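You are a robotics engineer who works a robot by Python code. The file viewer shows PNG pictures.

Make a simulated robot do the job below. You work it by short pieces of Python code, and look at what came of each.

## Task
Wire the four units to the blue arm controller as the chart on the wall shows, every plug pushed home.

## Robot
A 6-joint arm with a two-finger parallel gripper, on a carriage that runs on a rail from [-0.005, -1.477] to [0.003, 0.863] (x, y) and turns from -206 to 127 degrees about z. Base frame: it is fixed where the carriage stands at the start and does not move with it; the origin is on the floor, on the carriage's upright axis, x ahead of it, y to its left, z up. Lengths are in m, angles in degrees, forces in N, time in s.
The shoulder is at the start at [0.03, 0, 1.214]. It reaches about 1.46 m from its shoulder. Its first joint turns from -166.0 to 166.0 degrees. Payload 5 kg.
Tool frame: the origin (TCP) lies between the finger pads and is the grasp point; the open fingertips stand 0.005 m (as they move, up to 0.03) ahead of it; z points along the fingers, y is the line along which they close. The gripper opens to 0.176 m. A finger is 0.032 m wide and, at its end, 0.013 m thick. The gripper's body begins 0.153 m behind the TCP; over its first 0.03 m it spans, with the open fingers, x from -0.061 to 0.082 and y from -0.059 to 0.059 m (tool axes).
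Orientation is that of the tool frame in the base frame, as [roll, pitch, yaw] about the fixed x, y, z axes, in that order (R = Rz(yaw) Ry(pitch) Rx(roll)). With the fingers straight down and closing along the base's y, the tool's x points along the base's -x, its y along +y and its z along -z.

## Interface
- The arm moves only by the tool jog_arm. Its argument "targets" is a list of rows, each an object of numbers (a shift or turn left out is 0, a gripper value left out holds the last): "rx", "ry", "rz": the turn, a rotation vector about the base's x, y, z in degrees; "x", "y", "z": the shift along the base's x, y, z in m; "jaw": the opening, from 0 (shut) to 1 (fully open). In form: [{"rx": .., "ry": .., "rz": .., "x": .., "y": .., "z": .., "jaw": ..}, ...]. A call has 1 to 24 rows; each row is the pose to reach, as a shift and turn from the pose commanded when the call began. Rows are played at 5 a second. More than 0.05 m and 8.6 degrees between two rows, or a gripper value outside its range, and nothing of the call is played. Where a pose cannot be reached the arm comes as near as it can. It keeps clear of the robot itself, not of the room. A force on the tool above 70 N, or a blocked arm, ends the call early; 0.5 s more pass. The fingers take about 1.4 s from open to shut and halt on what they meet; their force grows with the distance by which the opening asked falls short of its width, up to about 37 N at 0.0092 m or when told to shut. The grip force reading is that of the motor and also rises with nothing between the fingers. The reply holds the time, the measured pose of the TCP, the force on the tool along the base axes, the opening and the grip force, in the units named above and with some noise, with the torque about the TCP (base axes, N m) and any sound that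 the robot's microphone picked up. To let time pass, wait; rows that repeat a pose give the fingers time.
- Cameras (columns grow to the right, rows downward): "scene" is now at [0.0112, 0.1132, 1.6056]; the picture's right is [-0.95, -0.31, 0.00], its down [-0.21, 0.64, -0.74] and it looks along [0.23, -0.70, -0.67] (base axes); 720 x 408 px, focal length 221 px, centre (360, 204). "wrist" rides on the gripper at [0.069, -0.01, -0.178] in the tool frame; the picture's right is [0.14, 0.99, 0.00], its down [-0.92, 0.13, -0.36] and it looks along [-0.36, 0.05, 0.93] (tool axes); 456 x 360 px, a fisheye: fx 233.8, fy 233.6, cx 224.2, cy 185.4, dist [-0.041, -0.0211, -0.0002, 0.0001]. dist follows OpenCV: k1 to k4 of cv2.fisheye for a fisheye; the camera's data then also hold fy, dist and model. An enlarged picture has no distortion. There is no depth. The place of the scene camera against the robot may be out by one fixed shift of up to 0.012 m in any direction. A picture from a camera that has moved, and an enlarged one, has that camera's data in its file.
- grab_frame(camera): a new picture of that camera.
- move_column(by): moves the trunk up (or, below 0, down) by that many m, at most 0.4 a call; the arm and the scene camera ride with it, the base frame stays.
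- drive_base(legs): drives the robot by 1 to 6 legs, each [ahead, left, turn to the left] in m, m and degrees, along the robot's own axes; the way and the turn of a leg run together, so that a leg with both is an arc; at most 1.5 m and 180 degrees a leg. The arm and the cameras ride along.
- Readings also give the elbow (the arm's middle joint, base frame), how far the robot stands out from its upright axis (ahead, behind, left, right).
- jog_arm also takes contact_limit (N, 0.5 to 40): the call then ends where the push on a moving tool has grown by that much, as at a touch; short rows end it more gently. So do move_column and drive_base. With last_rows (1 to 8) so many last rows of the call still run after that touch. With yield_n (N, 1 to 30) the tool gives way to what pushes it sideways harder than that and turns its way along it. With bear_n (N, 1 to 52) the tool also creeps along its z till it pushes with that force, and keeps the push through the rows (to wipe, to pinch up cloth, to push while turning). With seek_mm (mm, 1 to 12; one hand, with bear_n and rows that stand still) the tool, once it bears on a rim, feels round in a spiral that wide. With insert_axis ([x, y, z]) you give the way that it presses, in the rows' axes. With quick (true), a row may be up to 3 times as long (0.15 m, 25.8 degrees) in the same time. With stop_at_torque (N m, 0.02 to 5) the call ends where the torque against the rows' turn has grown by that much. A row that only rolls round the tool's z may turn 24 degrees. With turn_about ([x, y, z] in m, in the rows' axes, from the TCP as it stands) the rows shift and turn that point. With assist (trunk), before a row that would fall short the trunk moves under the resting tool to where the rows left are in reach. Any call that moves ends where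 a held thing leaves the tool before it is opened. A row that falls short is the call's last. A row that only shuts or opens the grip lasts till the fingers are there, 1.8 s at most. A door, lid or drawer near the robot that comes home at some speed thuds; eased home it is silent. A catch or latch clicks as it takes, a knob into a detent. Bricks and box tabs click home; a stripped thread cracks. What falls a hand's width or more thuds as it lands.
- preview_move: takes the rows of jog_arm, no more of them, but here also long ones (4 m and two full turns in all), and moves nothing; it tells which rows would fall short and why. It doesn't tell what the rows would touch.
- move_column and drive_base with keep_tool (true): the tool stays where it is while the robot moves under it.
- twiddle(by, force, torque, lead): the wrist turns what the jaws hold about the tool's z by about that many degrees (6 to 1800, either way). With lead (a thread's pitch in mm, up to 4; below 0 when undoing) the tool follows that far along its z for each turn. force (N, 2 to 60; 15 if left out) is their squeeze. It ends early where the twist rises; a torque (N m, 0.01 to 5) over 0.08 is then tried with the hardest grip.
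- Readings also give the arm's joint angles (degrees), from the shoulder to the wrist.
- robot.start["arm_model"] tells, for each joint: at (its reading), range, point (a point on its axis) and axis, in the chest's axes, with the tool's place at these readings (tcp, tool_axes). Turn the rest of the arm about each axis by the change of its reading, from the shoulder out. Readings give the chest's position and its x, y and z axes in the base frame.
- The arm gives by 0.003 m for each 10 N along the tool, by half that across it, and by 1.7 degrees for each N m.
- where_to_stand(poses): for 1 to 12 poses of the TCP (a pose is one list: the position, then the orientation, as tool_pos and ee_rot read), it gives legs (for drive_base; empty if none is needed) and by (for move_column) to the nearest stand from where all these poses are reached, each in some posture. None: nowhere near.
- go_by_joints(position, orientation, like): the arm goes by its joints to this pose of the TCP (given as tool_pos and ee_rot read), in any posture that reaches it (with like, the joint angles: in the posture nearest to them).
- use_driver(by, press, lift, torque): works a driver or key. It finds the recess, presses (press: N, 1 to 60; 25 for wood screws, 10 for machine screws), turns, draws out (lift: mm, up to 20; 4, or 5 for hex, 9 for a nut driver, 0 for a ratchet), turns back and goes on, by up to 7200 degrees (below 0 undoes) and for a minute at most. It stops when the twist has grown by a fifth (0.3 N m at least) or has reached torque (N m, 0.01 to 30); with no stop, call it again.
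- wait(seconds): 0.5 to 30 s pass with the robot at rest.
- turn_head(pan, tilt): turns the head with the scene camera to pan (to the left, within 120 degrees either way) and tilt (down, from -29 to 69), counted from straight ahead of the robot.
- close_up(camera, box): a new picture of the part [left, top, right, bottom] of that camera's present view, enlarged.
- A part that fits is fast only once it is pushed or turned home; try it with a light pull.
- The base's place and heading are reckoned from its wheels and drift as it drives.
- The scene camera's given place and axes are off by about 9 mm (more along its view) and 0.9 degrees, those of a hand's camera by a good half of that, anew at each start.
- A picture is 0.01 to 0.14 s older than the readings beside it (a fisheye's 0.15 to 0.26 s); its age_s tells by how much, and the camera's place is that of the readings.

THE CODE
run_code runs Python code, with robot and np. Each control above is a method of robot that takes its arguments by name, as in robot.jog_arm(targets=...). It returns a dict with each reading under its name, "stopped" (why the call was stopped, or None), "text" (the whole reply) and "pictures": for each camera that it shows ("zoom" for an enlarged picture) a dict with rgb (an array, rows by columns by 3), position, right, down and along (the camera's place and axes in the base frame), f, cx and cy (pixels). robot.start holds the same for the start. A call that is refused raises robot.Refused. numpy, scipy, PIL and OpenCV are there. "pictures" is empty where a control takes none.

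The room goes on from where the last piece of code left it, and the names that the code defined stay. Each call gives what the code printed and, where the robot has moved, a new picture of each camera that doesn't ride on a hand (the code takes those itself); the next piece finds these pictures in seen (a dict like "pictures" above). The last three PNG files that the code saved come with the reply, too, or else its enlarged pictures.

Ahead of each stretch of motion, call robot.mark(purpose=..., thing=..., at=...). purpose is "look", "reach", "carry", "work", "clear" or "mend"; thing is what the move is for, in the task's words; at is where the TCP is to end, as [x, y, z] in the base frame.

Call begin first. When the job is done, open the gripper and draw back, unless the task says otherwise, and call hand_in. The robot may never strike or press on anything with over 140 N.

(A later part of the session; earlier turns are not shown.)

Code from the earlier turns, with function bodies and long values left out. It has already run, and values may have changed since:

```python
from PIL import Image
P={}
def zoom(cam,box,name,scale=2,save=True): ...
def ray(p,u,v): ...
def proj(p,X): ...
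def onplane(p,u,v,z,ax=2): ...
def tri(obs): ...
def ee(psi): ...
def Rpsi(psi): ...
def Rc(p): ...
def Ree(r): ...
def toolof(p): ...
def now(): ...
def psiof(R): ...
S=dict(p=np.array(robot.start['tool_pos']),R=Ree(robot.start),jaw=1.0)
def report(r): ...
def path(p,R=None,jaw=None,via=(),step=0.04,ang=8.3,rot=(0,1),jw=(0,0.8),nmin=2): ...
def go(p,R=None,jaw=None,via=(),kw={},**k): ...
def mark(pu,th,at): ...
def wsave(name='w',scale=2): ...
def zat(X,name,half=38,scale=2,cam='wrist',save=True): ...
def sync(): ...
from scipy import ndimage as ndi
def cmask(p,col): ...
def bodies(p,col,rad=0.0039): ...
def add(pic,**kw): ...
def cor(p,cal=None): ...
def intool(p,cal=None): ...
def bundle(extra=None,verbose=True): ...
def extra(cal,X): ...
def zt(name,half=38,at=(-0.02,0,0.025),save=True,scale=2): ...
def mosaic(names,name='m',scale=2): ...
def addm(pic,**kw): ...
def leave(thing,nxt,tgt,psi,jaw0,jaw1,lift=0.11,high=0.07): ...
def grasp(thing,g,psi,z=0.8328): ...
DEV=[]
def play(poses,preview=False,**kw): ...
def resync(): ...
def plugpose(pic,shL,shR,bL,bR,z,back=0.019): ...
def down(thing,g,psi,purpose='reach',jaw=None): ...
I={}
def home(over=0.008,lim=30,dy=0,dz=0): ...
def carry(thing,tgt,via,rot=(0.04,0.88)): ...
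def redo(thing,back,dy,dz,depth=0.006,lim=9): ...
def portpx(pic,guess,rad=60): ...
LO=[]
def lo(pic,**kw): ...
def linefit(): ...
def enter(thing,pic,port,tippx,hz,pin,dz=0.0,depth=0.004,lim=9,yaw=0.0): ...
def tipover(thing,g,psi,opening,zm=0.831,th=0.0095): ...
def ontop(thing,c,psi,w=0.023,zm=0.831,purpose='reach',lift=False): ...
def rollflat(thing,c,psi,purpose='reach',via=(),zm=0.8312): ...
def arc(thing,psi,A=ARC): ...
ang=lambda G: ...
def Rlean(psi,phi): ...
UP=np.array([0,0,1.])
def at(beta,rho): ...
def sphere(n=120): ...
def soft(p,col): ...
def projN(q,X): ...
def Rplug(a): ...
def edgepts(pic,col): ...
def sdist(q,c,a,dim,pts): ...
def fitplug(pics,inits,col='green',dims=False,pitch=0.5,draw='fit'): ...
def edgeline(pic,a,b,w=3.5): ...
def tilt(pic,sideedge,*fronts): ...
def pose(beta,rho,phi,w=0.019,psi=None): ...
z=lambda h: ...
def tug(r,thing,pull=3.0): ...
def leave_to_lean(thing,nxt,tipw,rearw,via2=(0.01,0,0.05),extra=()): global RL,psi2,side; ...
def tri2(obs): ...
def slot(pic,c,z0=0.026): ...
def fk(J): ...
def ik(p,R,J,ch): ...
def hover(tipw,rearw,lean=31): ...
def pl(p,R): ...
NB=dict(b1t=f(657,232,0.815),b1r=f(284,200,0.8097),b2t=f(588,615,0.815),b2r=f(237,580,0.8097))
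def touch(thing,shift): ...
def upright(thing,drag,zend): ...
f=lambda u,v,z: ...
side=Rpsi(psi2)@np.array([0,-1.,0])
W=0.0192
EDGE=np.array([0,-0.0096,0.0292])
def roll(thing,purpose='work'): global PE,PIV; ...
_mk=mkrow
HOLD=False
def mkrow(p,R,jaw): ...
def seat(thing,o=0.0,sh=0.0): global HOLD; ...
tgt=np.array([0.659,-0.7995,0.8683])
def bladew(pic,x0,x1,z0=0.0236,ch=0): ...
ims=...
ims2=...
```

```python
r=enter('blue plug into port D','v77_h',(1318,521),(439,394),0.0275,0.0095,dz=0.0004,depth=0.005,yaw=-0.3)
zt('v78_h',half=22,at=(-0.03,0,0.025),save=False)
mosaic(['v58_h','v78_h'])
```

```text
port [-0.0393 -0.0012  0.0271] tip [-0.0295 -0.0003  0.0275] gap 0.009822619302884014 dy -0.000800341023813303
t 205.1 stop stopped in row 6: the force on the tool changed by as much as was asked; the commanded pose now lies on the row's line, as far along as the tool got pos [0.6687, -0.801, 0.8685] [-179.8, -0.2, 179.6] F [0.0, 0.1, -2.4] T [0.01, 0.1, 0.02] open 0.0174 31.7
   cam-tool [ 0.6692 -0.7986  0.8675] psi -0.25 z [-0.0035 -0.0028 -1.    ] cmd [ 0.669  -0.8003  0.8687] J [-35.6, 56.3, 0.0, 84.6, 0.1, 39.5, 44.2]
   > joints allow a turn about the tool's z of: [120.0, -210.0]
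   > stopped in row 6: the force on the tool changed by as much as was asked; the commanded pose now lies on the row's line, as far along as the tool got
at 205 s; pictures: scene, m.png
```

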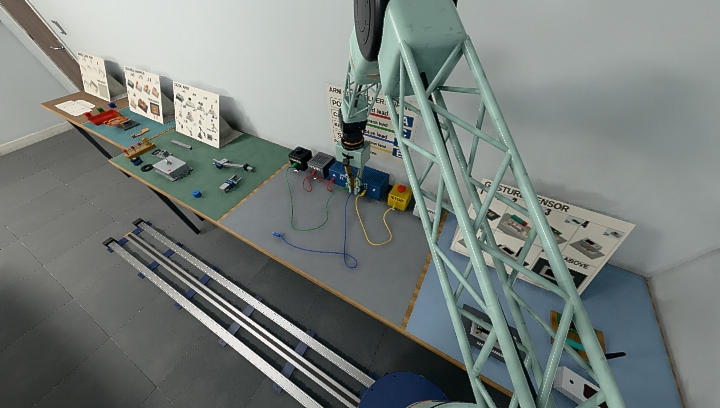

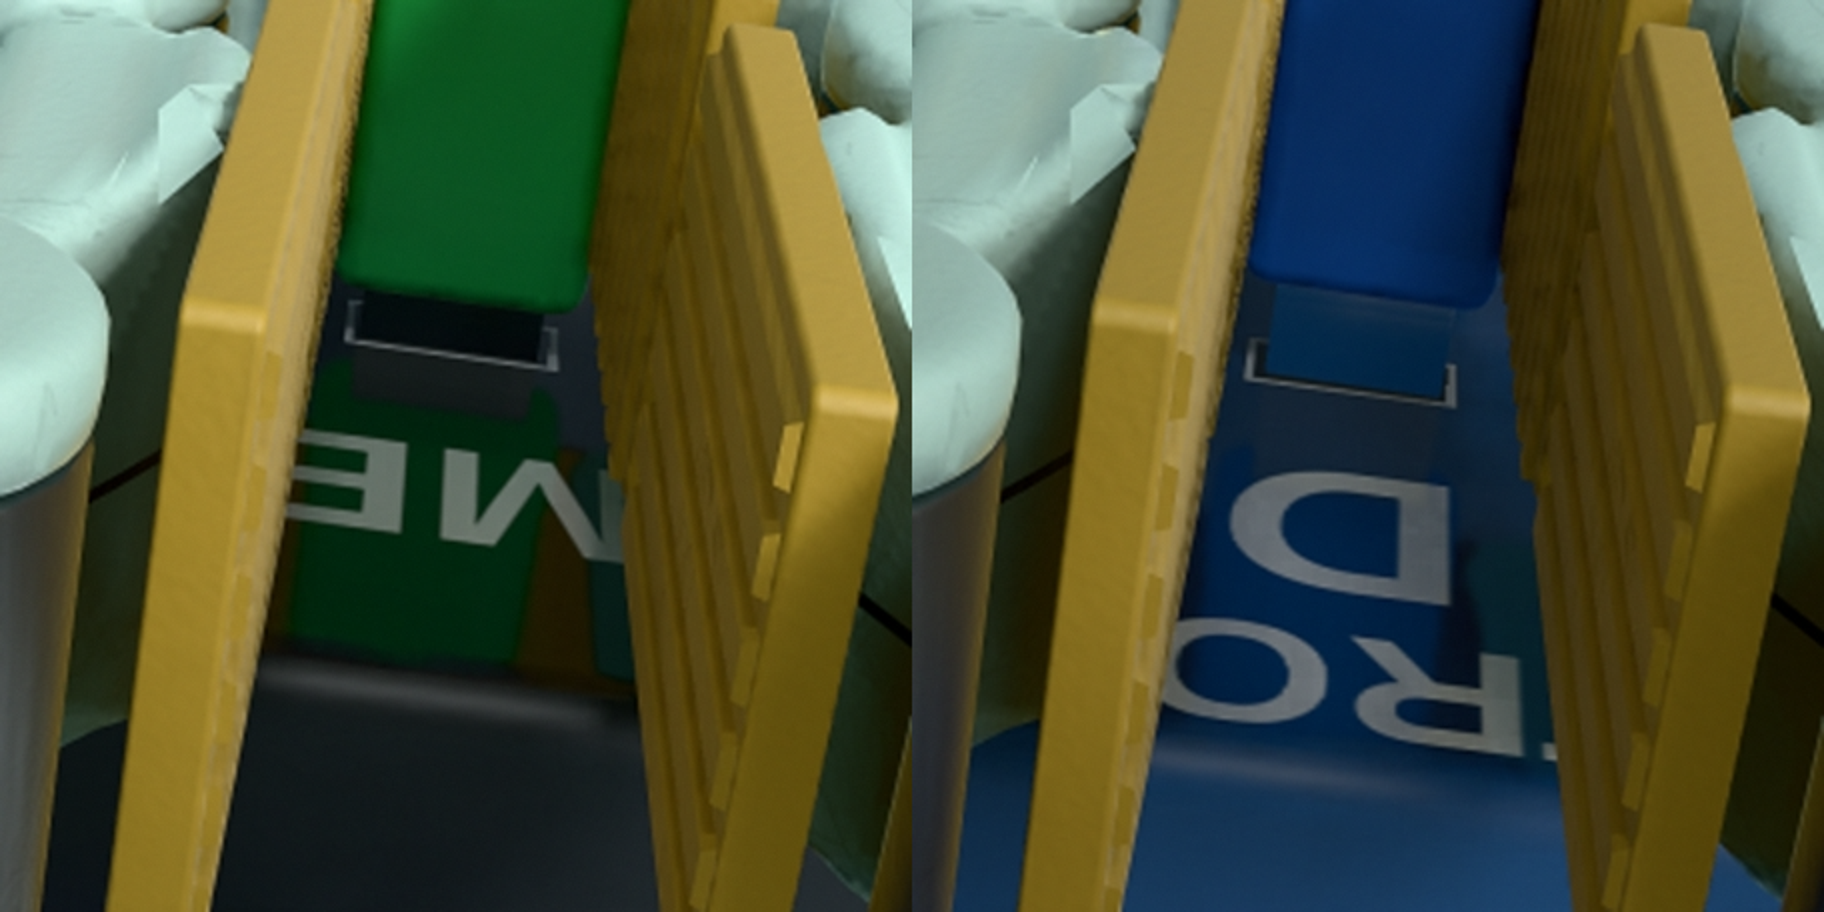

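```python
I['home']=I['home']+[-0.0015,-0.0005,-0.0006]
mark('work','blue plug into port D',I['home'])
r=home(dy=-0.0005,dz=-0.0006,lim=28)
zt('v79_h',half=22,at=(-0.03,0,0.025),save=False)
if 'snap' in r['text']: r=tug(r,'blue plug in port D',pull=4)
zt('v80_h',half=22,at=(-0.03,0,0.025),save=False)
mosaic(['v79_h','v80_h'])
zat(np.array([0.30,-0.64,0.81]),'sb5',half=30,cam='scene')
zat(np.array([0.45,-0.88,0.81]),'sb6',half=110,cam='scene')
```

```text
t 206.9 stop None pos [0.6758, -0.8013, 0.8683] [-179.9, -1.0, 179.6] F [-21.8, -0.8, 2.7] T [-0.04, 0.5, -0.02] open 0.0174 31.7
   cam-tool [ 0.6777 -0.8001  0.8666] psi -0.25 z [-0.0129 -0.0066 -0.9999] cmd [ 0.6848 -0.8008  0.8681] J [-35.0, 56.9, 0.0, 83.0, 0.7, 40.9, 43.2]
   > joints allow a turn about the tool's z of: [130.0, -210.0]
   > heard: snap
t 207.6 stop None pos [0.6753, -0.8014, 0.8679] [180.0, 0.1, 179.7] F [2.5, 0.2, -0.7] T [0.0, -0.08, -0.01] open 0.0174 32.0
   cam-tool [ 0.676  -0.7991  0.867 ] psi -0.28 z [ 0.005 -0.001 -1.   ] cmd [ 0.6743 -0.8008  0.8681] J [-35.4, 56.5, 0.0, 84.1, -0.1, 39.3, 44.2]
   > joints allow a turn about the tool's z of: [120.0, -210.0]
at 208 s; pictures: scene, m.png, sb5.png, sb6.png
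```

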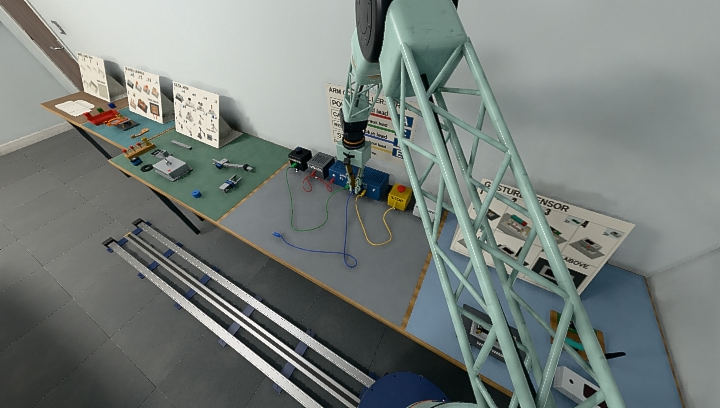

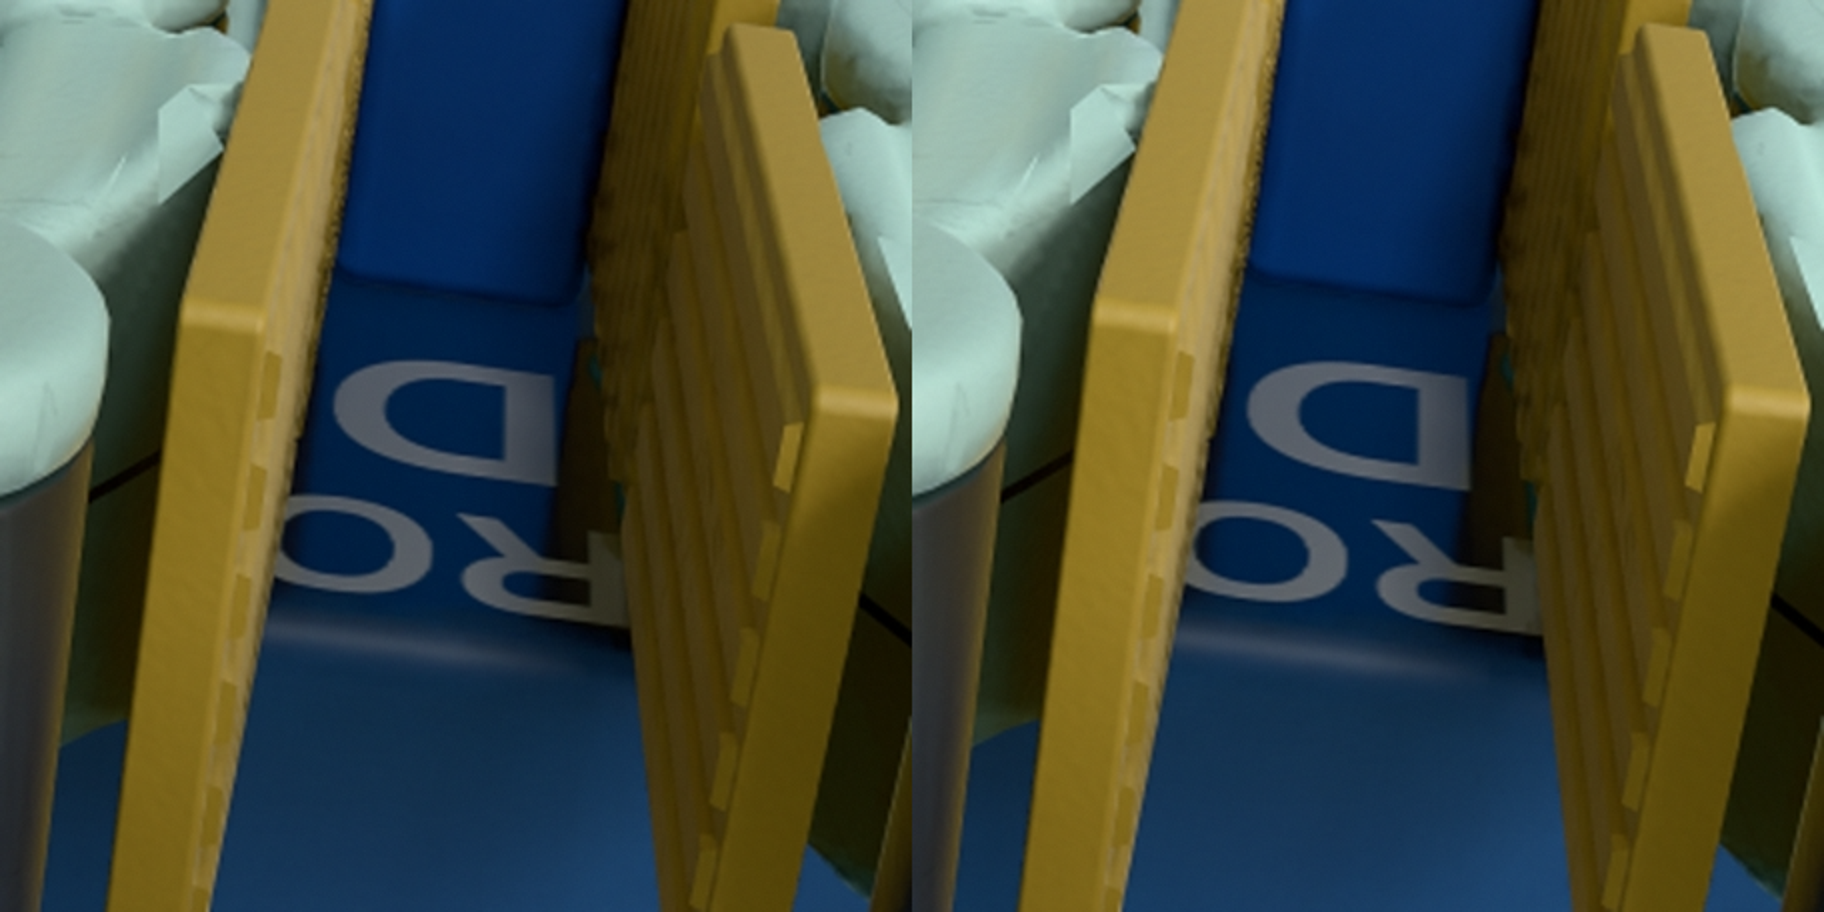

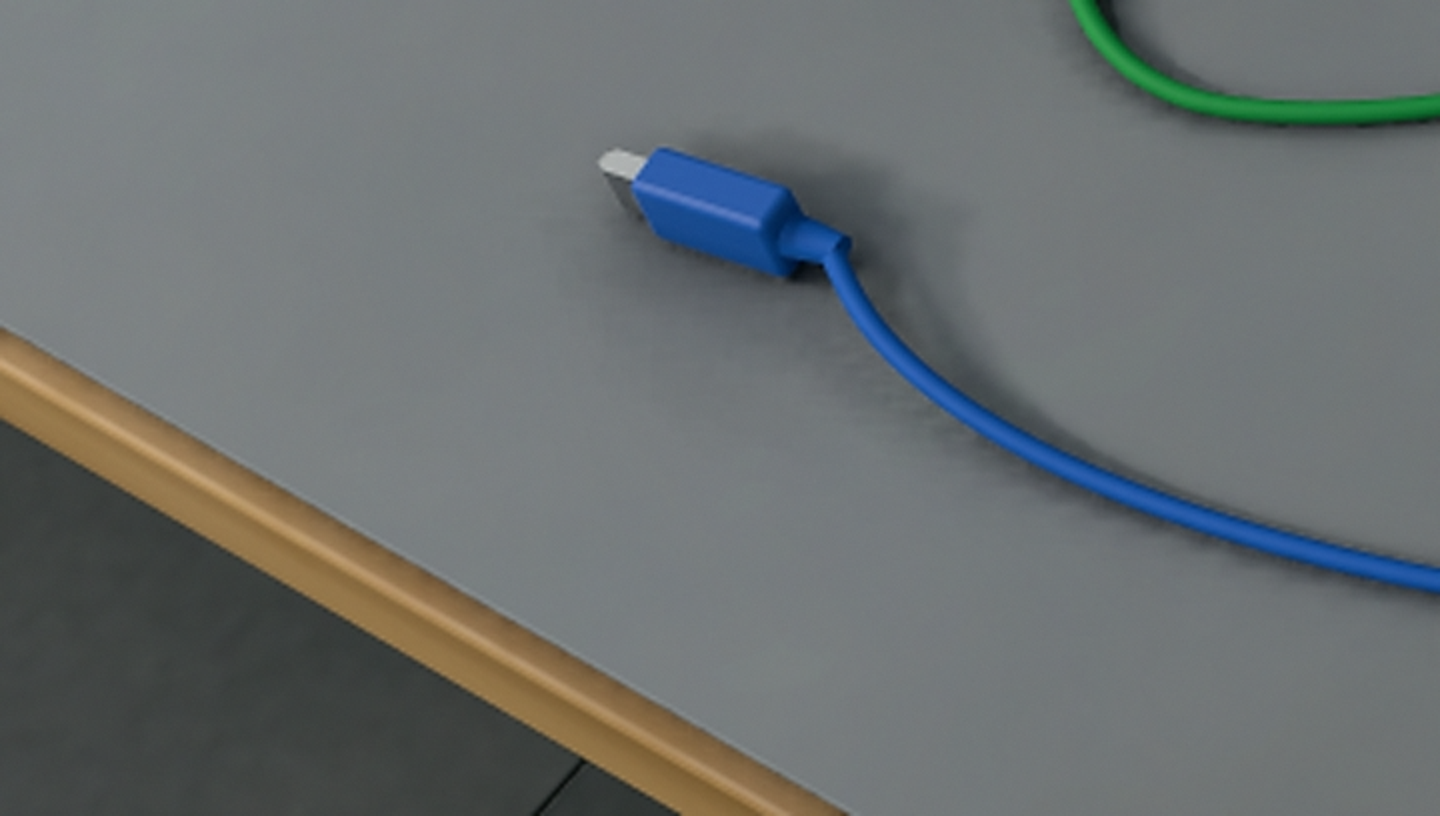

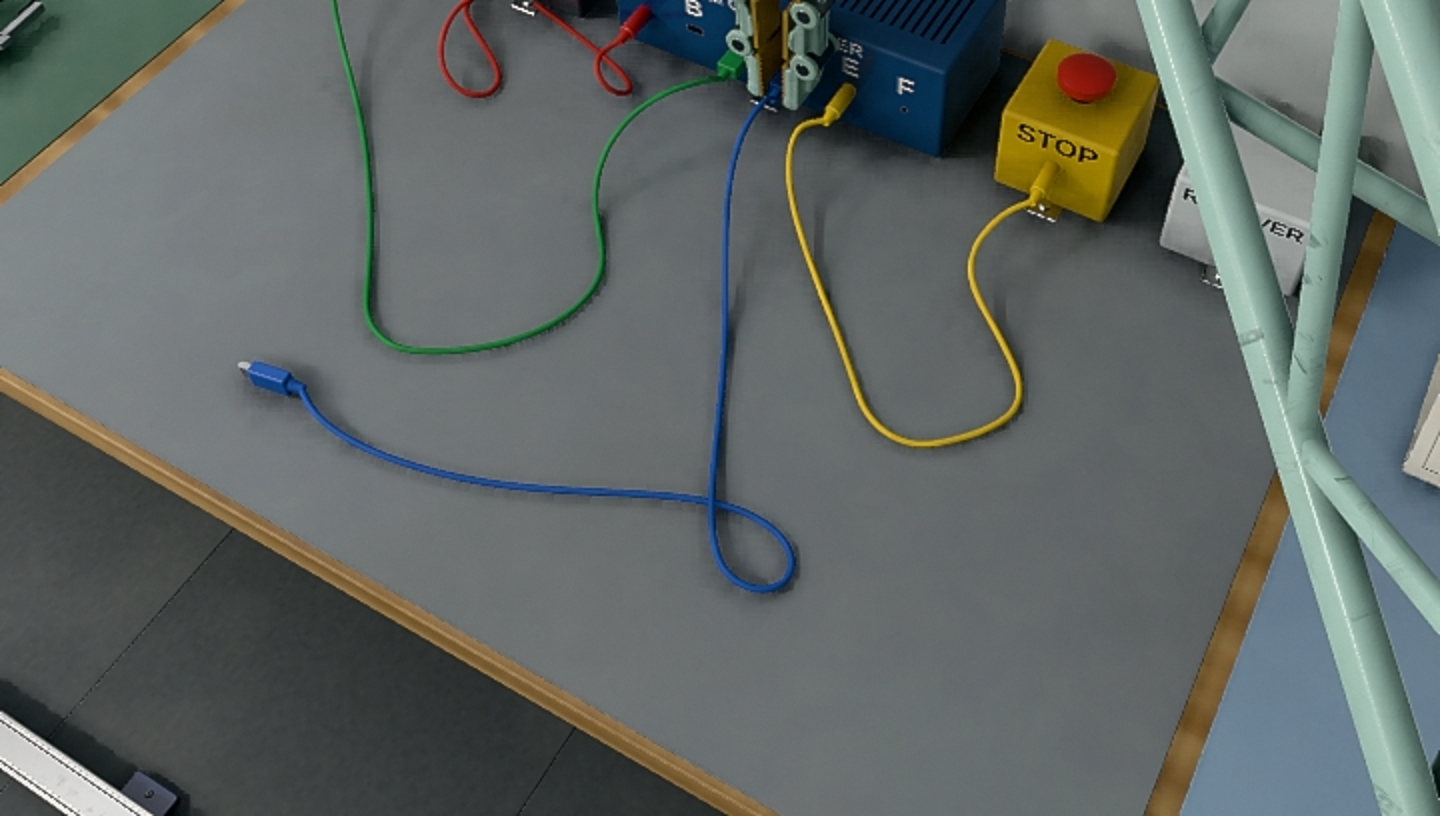

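```python
f4=lambda u,v,z:onplane(P['sb4'],u/2,v/2,z)
sh=f4(600-2,159,0.8155)-f4(593,172,0.8155); sh2=f4(848-2,237,0.8125)-f4(838,250,0.8125); print(sh,sh2)
tip=NB['b2t']+[0.0003,-0.0012,0]+sh; dv=np.array([np.cos(np.radians(99)),np.sin(np.radians(99)),0])
tgt,psi2,e=hover(tip,tip-0.046*dv,32); side=Rpsi(psi2)@np.array([0,-1.,0]); RL=Rlean(psi2,32)
p0=S['p'].copy(); j=0.02525/0.176; DEV.clear()
mark('clear','blue plug in port D',p0+[-0.002,0,0.045])
r=play([(p0,S['R'],j),(p0+[0,0,0.006],S['R'],j),(p0+[-0.001,0,0.022],S['R'],j),(p0+[-0.002,0,0.045],S['R'],j)])
zat(p0+[0.012,0,-0.026],'left',half=30,save=False); resync()
q=path(tgt,RL,jaw=W/0.176,via=[p0+[-0.02,0,0.12],tgt+[0.01,0,0.06]],rot=(0.1,0.97),ang=7)
q=[(a,b,j if i<6 else W/0.176) for i,(a,b,c) in enumerate(q)]
txt=robot.preview_move(targets=[mkrow(*a) for a in q[:24]])['text']; print(len(q),txt)
if 'every row' in txt and len(q)<=24:
    mark('reach','blue plug for RECEIVER',tgt); r=play(q)
zt('v81_h',half=40,at=(0,0,0.04),save=False)
mosaic(['v37_h','v81_h','left','v71_h'])
```

```text
[ 0.0025  0.0012 -0.    ] [0.0028 0.0006 0.    ]
t 209.3 stop None pos [0.6728, -0.7997, 0.9144] [-179.9, 0.0, 179.7] F [-1.0, -0.7, 0.1] T [-0.01, -0.03, -0.02] open 0.0248 0.1
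   cam-tool [ 0.6732 -0.7996  0.9133] psi -0.29 z [ 0.0016 -0.0022 -1.    ] cmd [ 0.6723 -0.8008  0.9131] J [-35.5, 53.4, 0.0, 84.4, -0.1, 42.3, 44.3]
   > joints allow a turn about the tool's z of: [120.0, -210.0]
resync [ 0.0007  0.0011  0.0007 -0.1     0.0007  0.15  ]
17 every row is in reach
t 213.2 stop None pos [0.2944, -0.6351, 0.8425] [-147.8, 0.1, -81.3] F [-0.3, -0.5, -0.9] T [-0.02, -0.01, -0.04] open 0.0186 0.1
   cam-tool [ 0.2933 -0.6352  0.8432] psi 98.95 z [ 0.5262  0.0858 -0.846 ] cmd [ 0.2949 -0.6344  0.8457] J [-74.6, 55.0, 0.0, 104.4, -72.6, 32.5, 51.2]
   > joints allow a turn about the tool's z of: [120.0, -220.0]
at 213 s; pictures: scene, m.png
```

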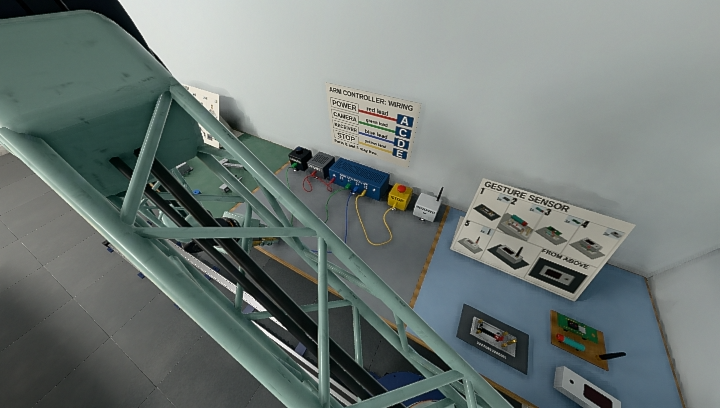

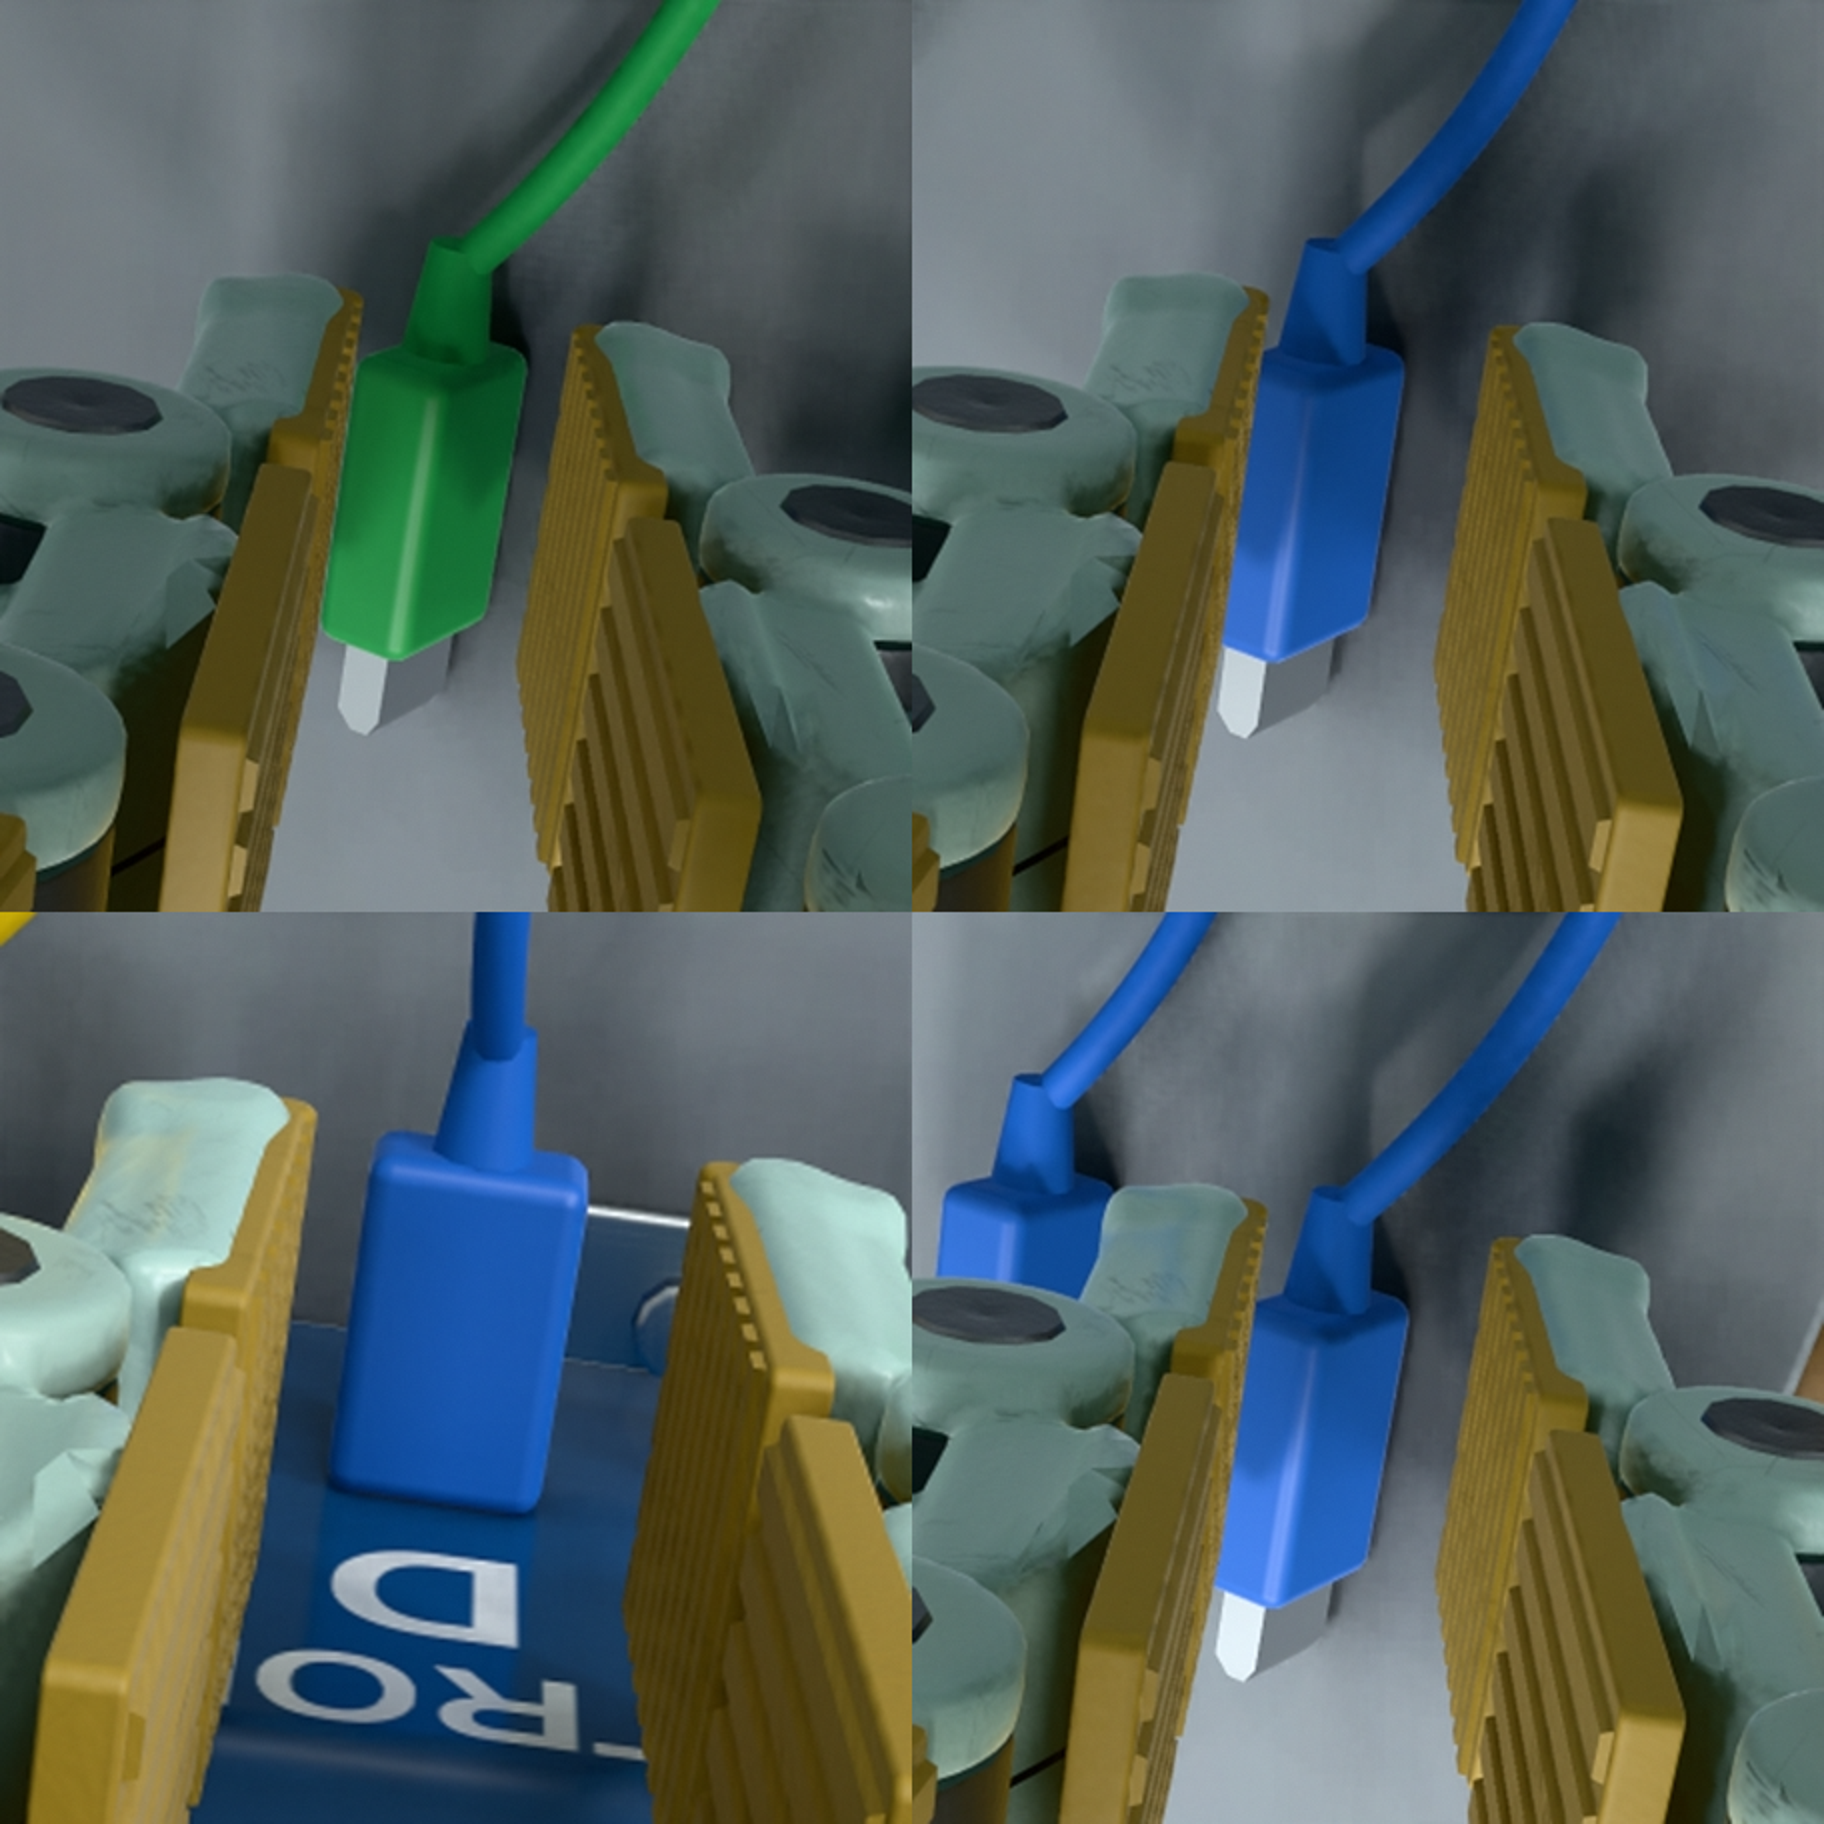

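```python
S['p']=S['p']+[-0.0005,0,-0.002]
p0=S['p']+side*0.0019-dv*0.0013; mark('reach','blue plug for RECEIVER',p0-[0,0,0.0065])
r=play([(p0-[0,0,dz],RL,S['jaw']) for dz in (.002,.004,.0055,.007,.0085,.010,.012)],contact_limit=2.5)
zt('v82_h',half=40,at=(0,0,0.04),save=False)
mosaic(['v38_h','v82_h'])
```

```text
t 214.9 stop stopped in row 6: the force on the tool changed by as much as was asked; the commanded pose now lies on the row's line, as far along as the tool got pos [0.2949, -0.6366, 0.8359] [-147.9, 0.1, -81.2] F [0.3, -0.4, -0.7] T [-0.03, -0.03, 0.02] open 0.0186 0.1
   cam-tool [ 0.2971 -0.636   0.8377] psi 98.83 z [ 0.5252  0.0816 -0.847 ] cmd [ 0.2965 -0.6354  0.8368] J [-74.4, 55.5, 0.0, 104.5, -73.5, 32.2, 52.1]
   > joints allow a turn about the tool's z of: [120.0, -220.0]
   > stopped in row 6: the force on the tool changed by as much as was asked; the commanded pose now lies on the row's line, as far along as the tool got
at 215 s; pictures: scene, m.png
```

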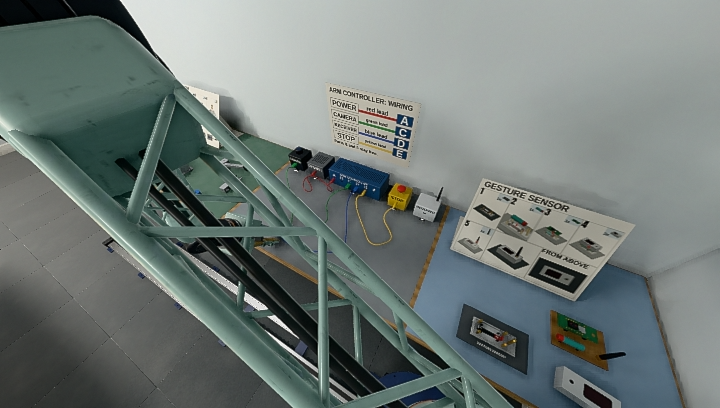

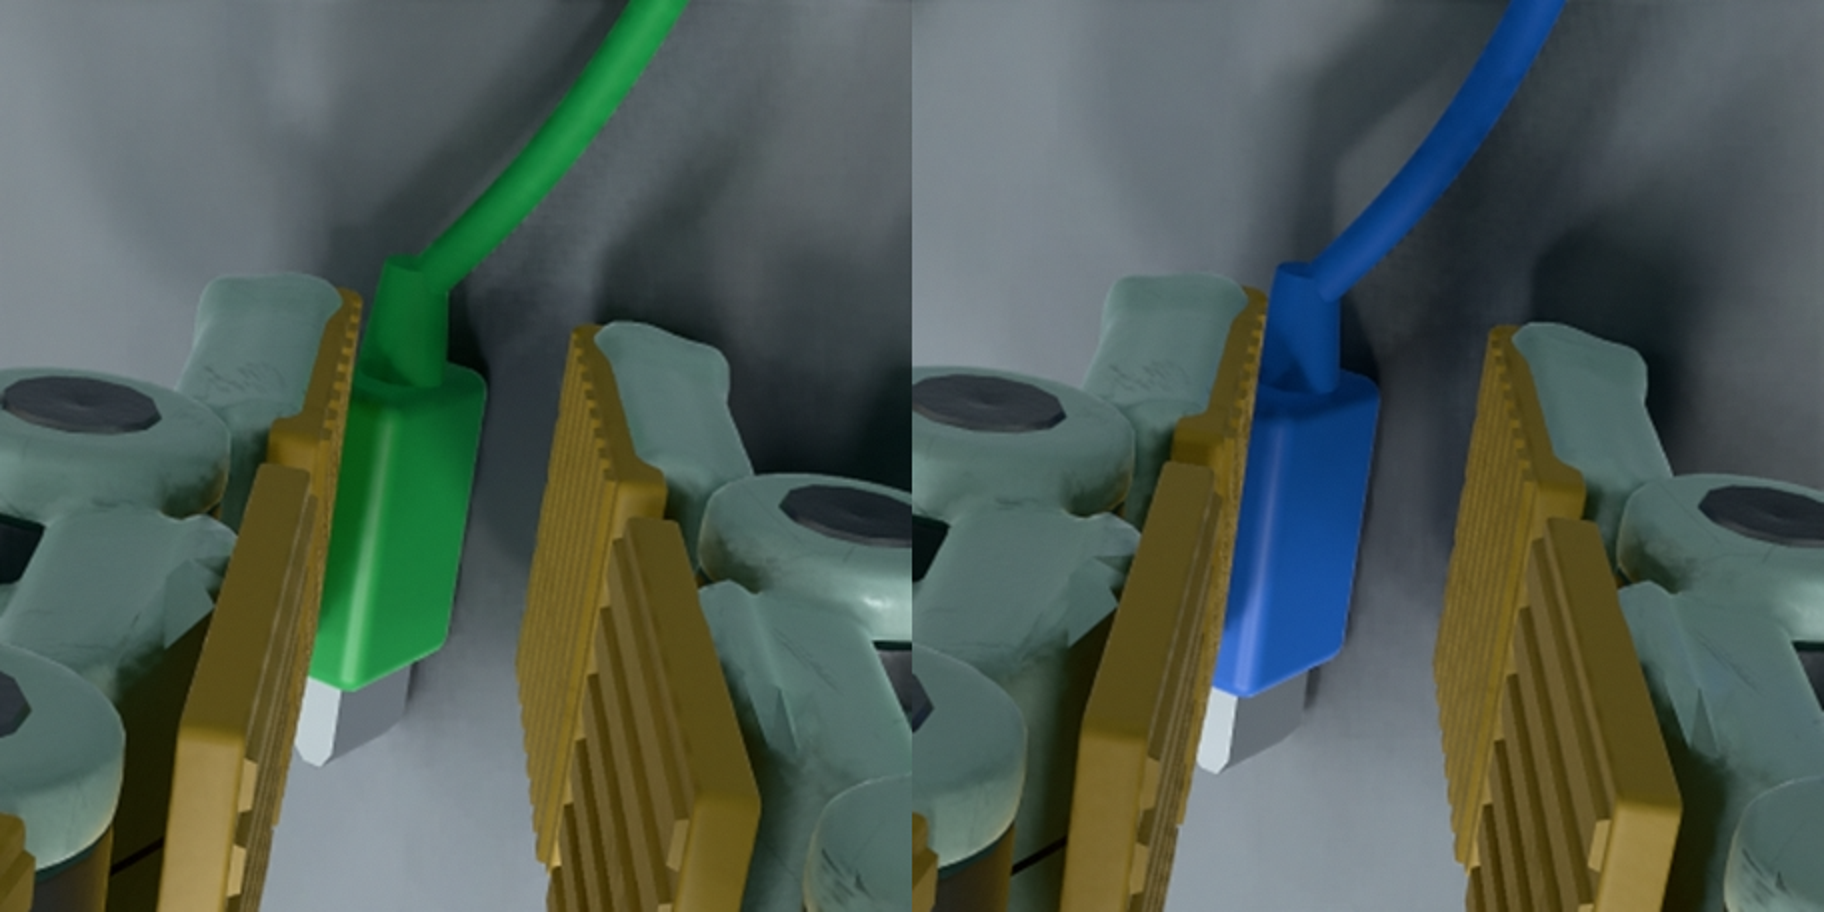

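```python
HOLD=True
PIV=S['p']+side*0.0053-UP*0.0162; PE=PIV+RL@EDGE
q=[(at(b,0.0150),S['R'],S['jaw']) for b in (-18,-11,-3,5,13,20,25,29)]+[pose(34,0.0149,31.4,W),pose(38.5,0.0147,29.7,W),pose(42.5,0.0146,28.2,W)]
mark('work','blue plug for RECEIVER',q[-1][0]); r=play(q)
HOLD=False
zt('v83_h',half=40,at=(0,0,0.04),save=False)
mosaic(['v73_h','v83_h'])
```

```text
t 217.4 stop None pos [0.3134, -0.6332, 0.8346] [-151.8, -0.2, -81.5] F [0.7, -0.6, 3.1] T [0.12, 0.0, 0.02] open 0.0186 0.1
   cam-tool [ 0.313  -0.6329  0.835 ] psi 98.80 z [ 0.468   0.0742 -0.8806] cmd [ 0.3128 -0.6328  0.8329] J [-71.8, 55.2, 0.0, 102.8, -66.7, 29.3, 43.0]
   > joints allow a turn about the tool's z of: [130.0, -210.0]
at 218 s; pictures: scene, m.png
```

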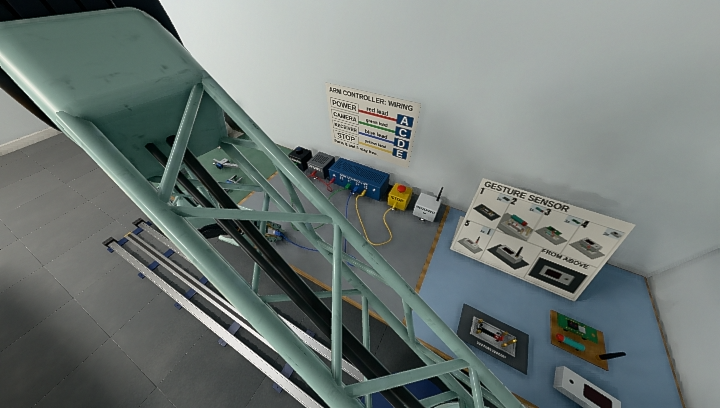

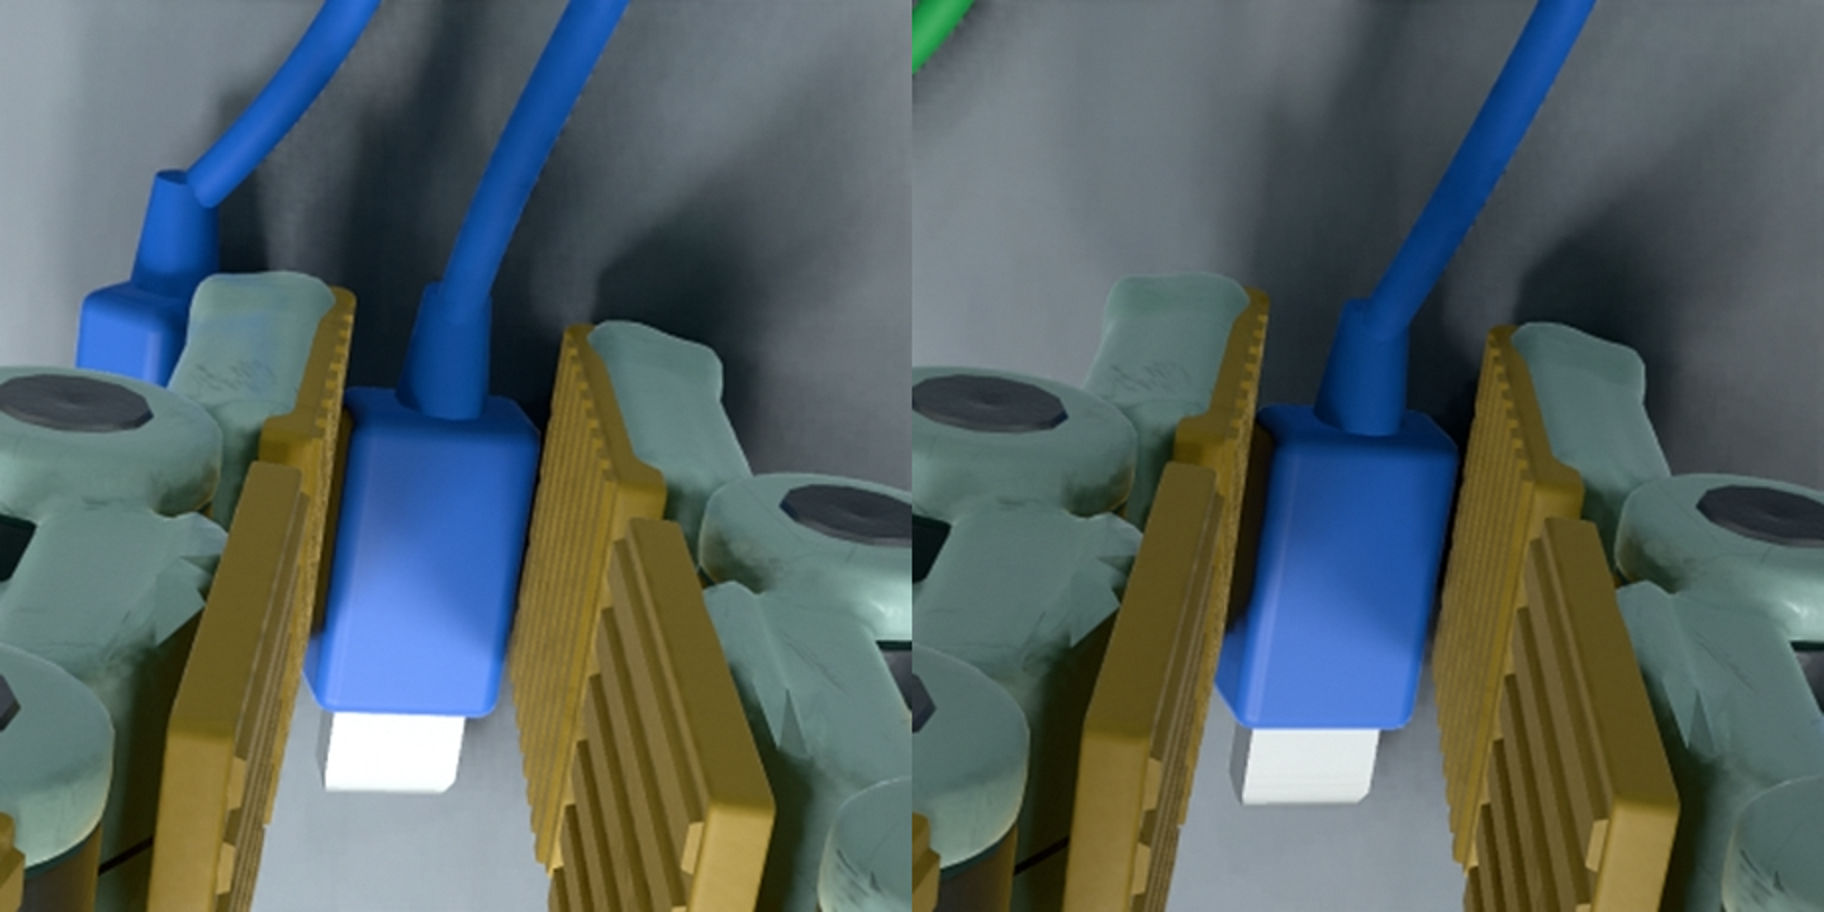

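```python
mark('reach','blue plug for RECEIVER',S['p'])
r=play([(S['p'],S['R'],0.0154/0.176)])
zt('v84_h',half=40,at=(0,0,0.04),save=False)
names=['v74_h','v84_h']
if 0.0172<r['opening']<0.0189 and r['finger_force']>4:
    BR=np.array([0,0.006,0.0352]); HOLD=True
    r=upright('blue plug for RECEIVER',(0,0,0,-0.0005,-0.001),0.8312); HOLD=False
    zt('v85_h',half=40,at=(0,0,0.04),save=False); names+=['v75_h','v85_h']
mosaic(names)
```

```text
t 218.1 stop None pos [0.3134, -0.6333, 0.8345] [-151.8, -0.1, -81.5] F [-1.7, -0.2, 3.7] T [0.03, 0.01, 0.02] open 0.0184 7.7
   cam-tool [ 0.313  -0.633   0.8348] psi 98.74 z [ 0.4677  0.0749 -0.8807] cmd [ 0.3128 -0.6328  0.8329] J [-71.8, 55.2, 0.0, 102.9, -67.1, 29.2, 43.5]
   > mean force: [-1.25, -0.07, 3.85]
   > joints allow a turn about the tool's z of: [130.0, -210.0]
t 219.6 stop None pos [0.3298, -0.6308, 0.8307] [-180.0, -0.4, -81.2] F [0.3, -0.1, 0.0] T [-0.05, -0.06, -0.02] open 0.0174 3.6
   cam-tool [ 0.3276 -0.6306  0.8311] psi 98.79 z [ 0.001  -0.0057 -1.    ] cmd [ 0.329  -0.6303  0.8312] J [-60.7, 55.9, 0.0, 92.4, -0.4, 32.1, -29.3]
   > joints allow a turn about the tool's z of: [200.0, -140.0]
at 220 s; pictures: scene, m.png
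```

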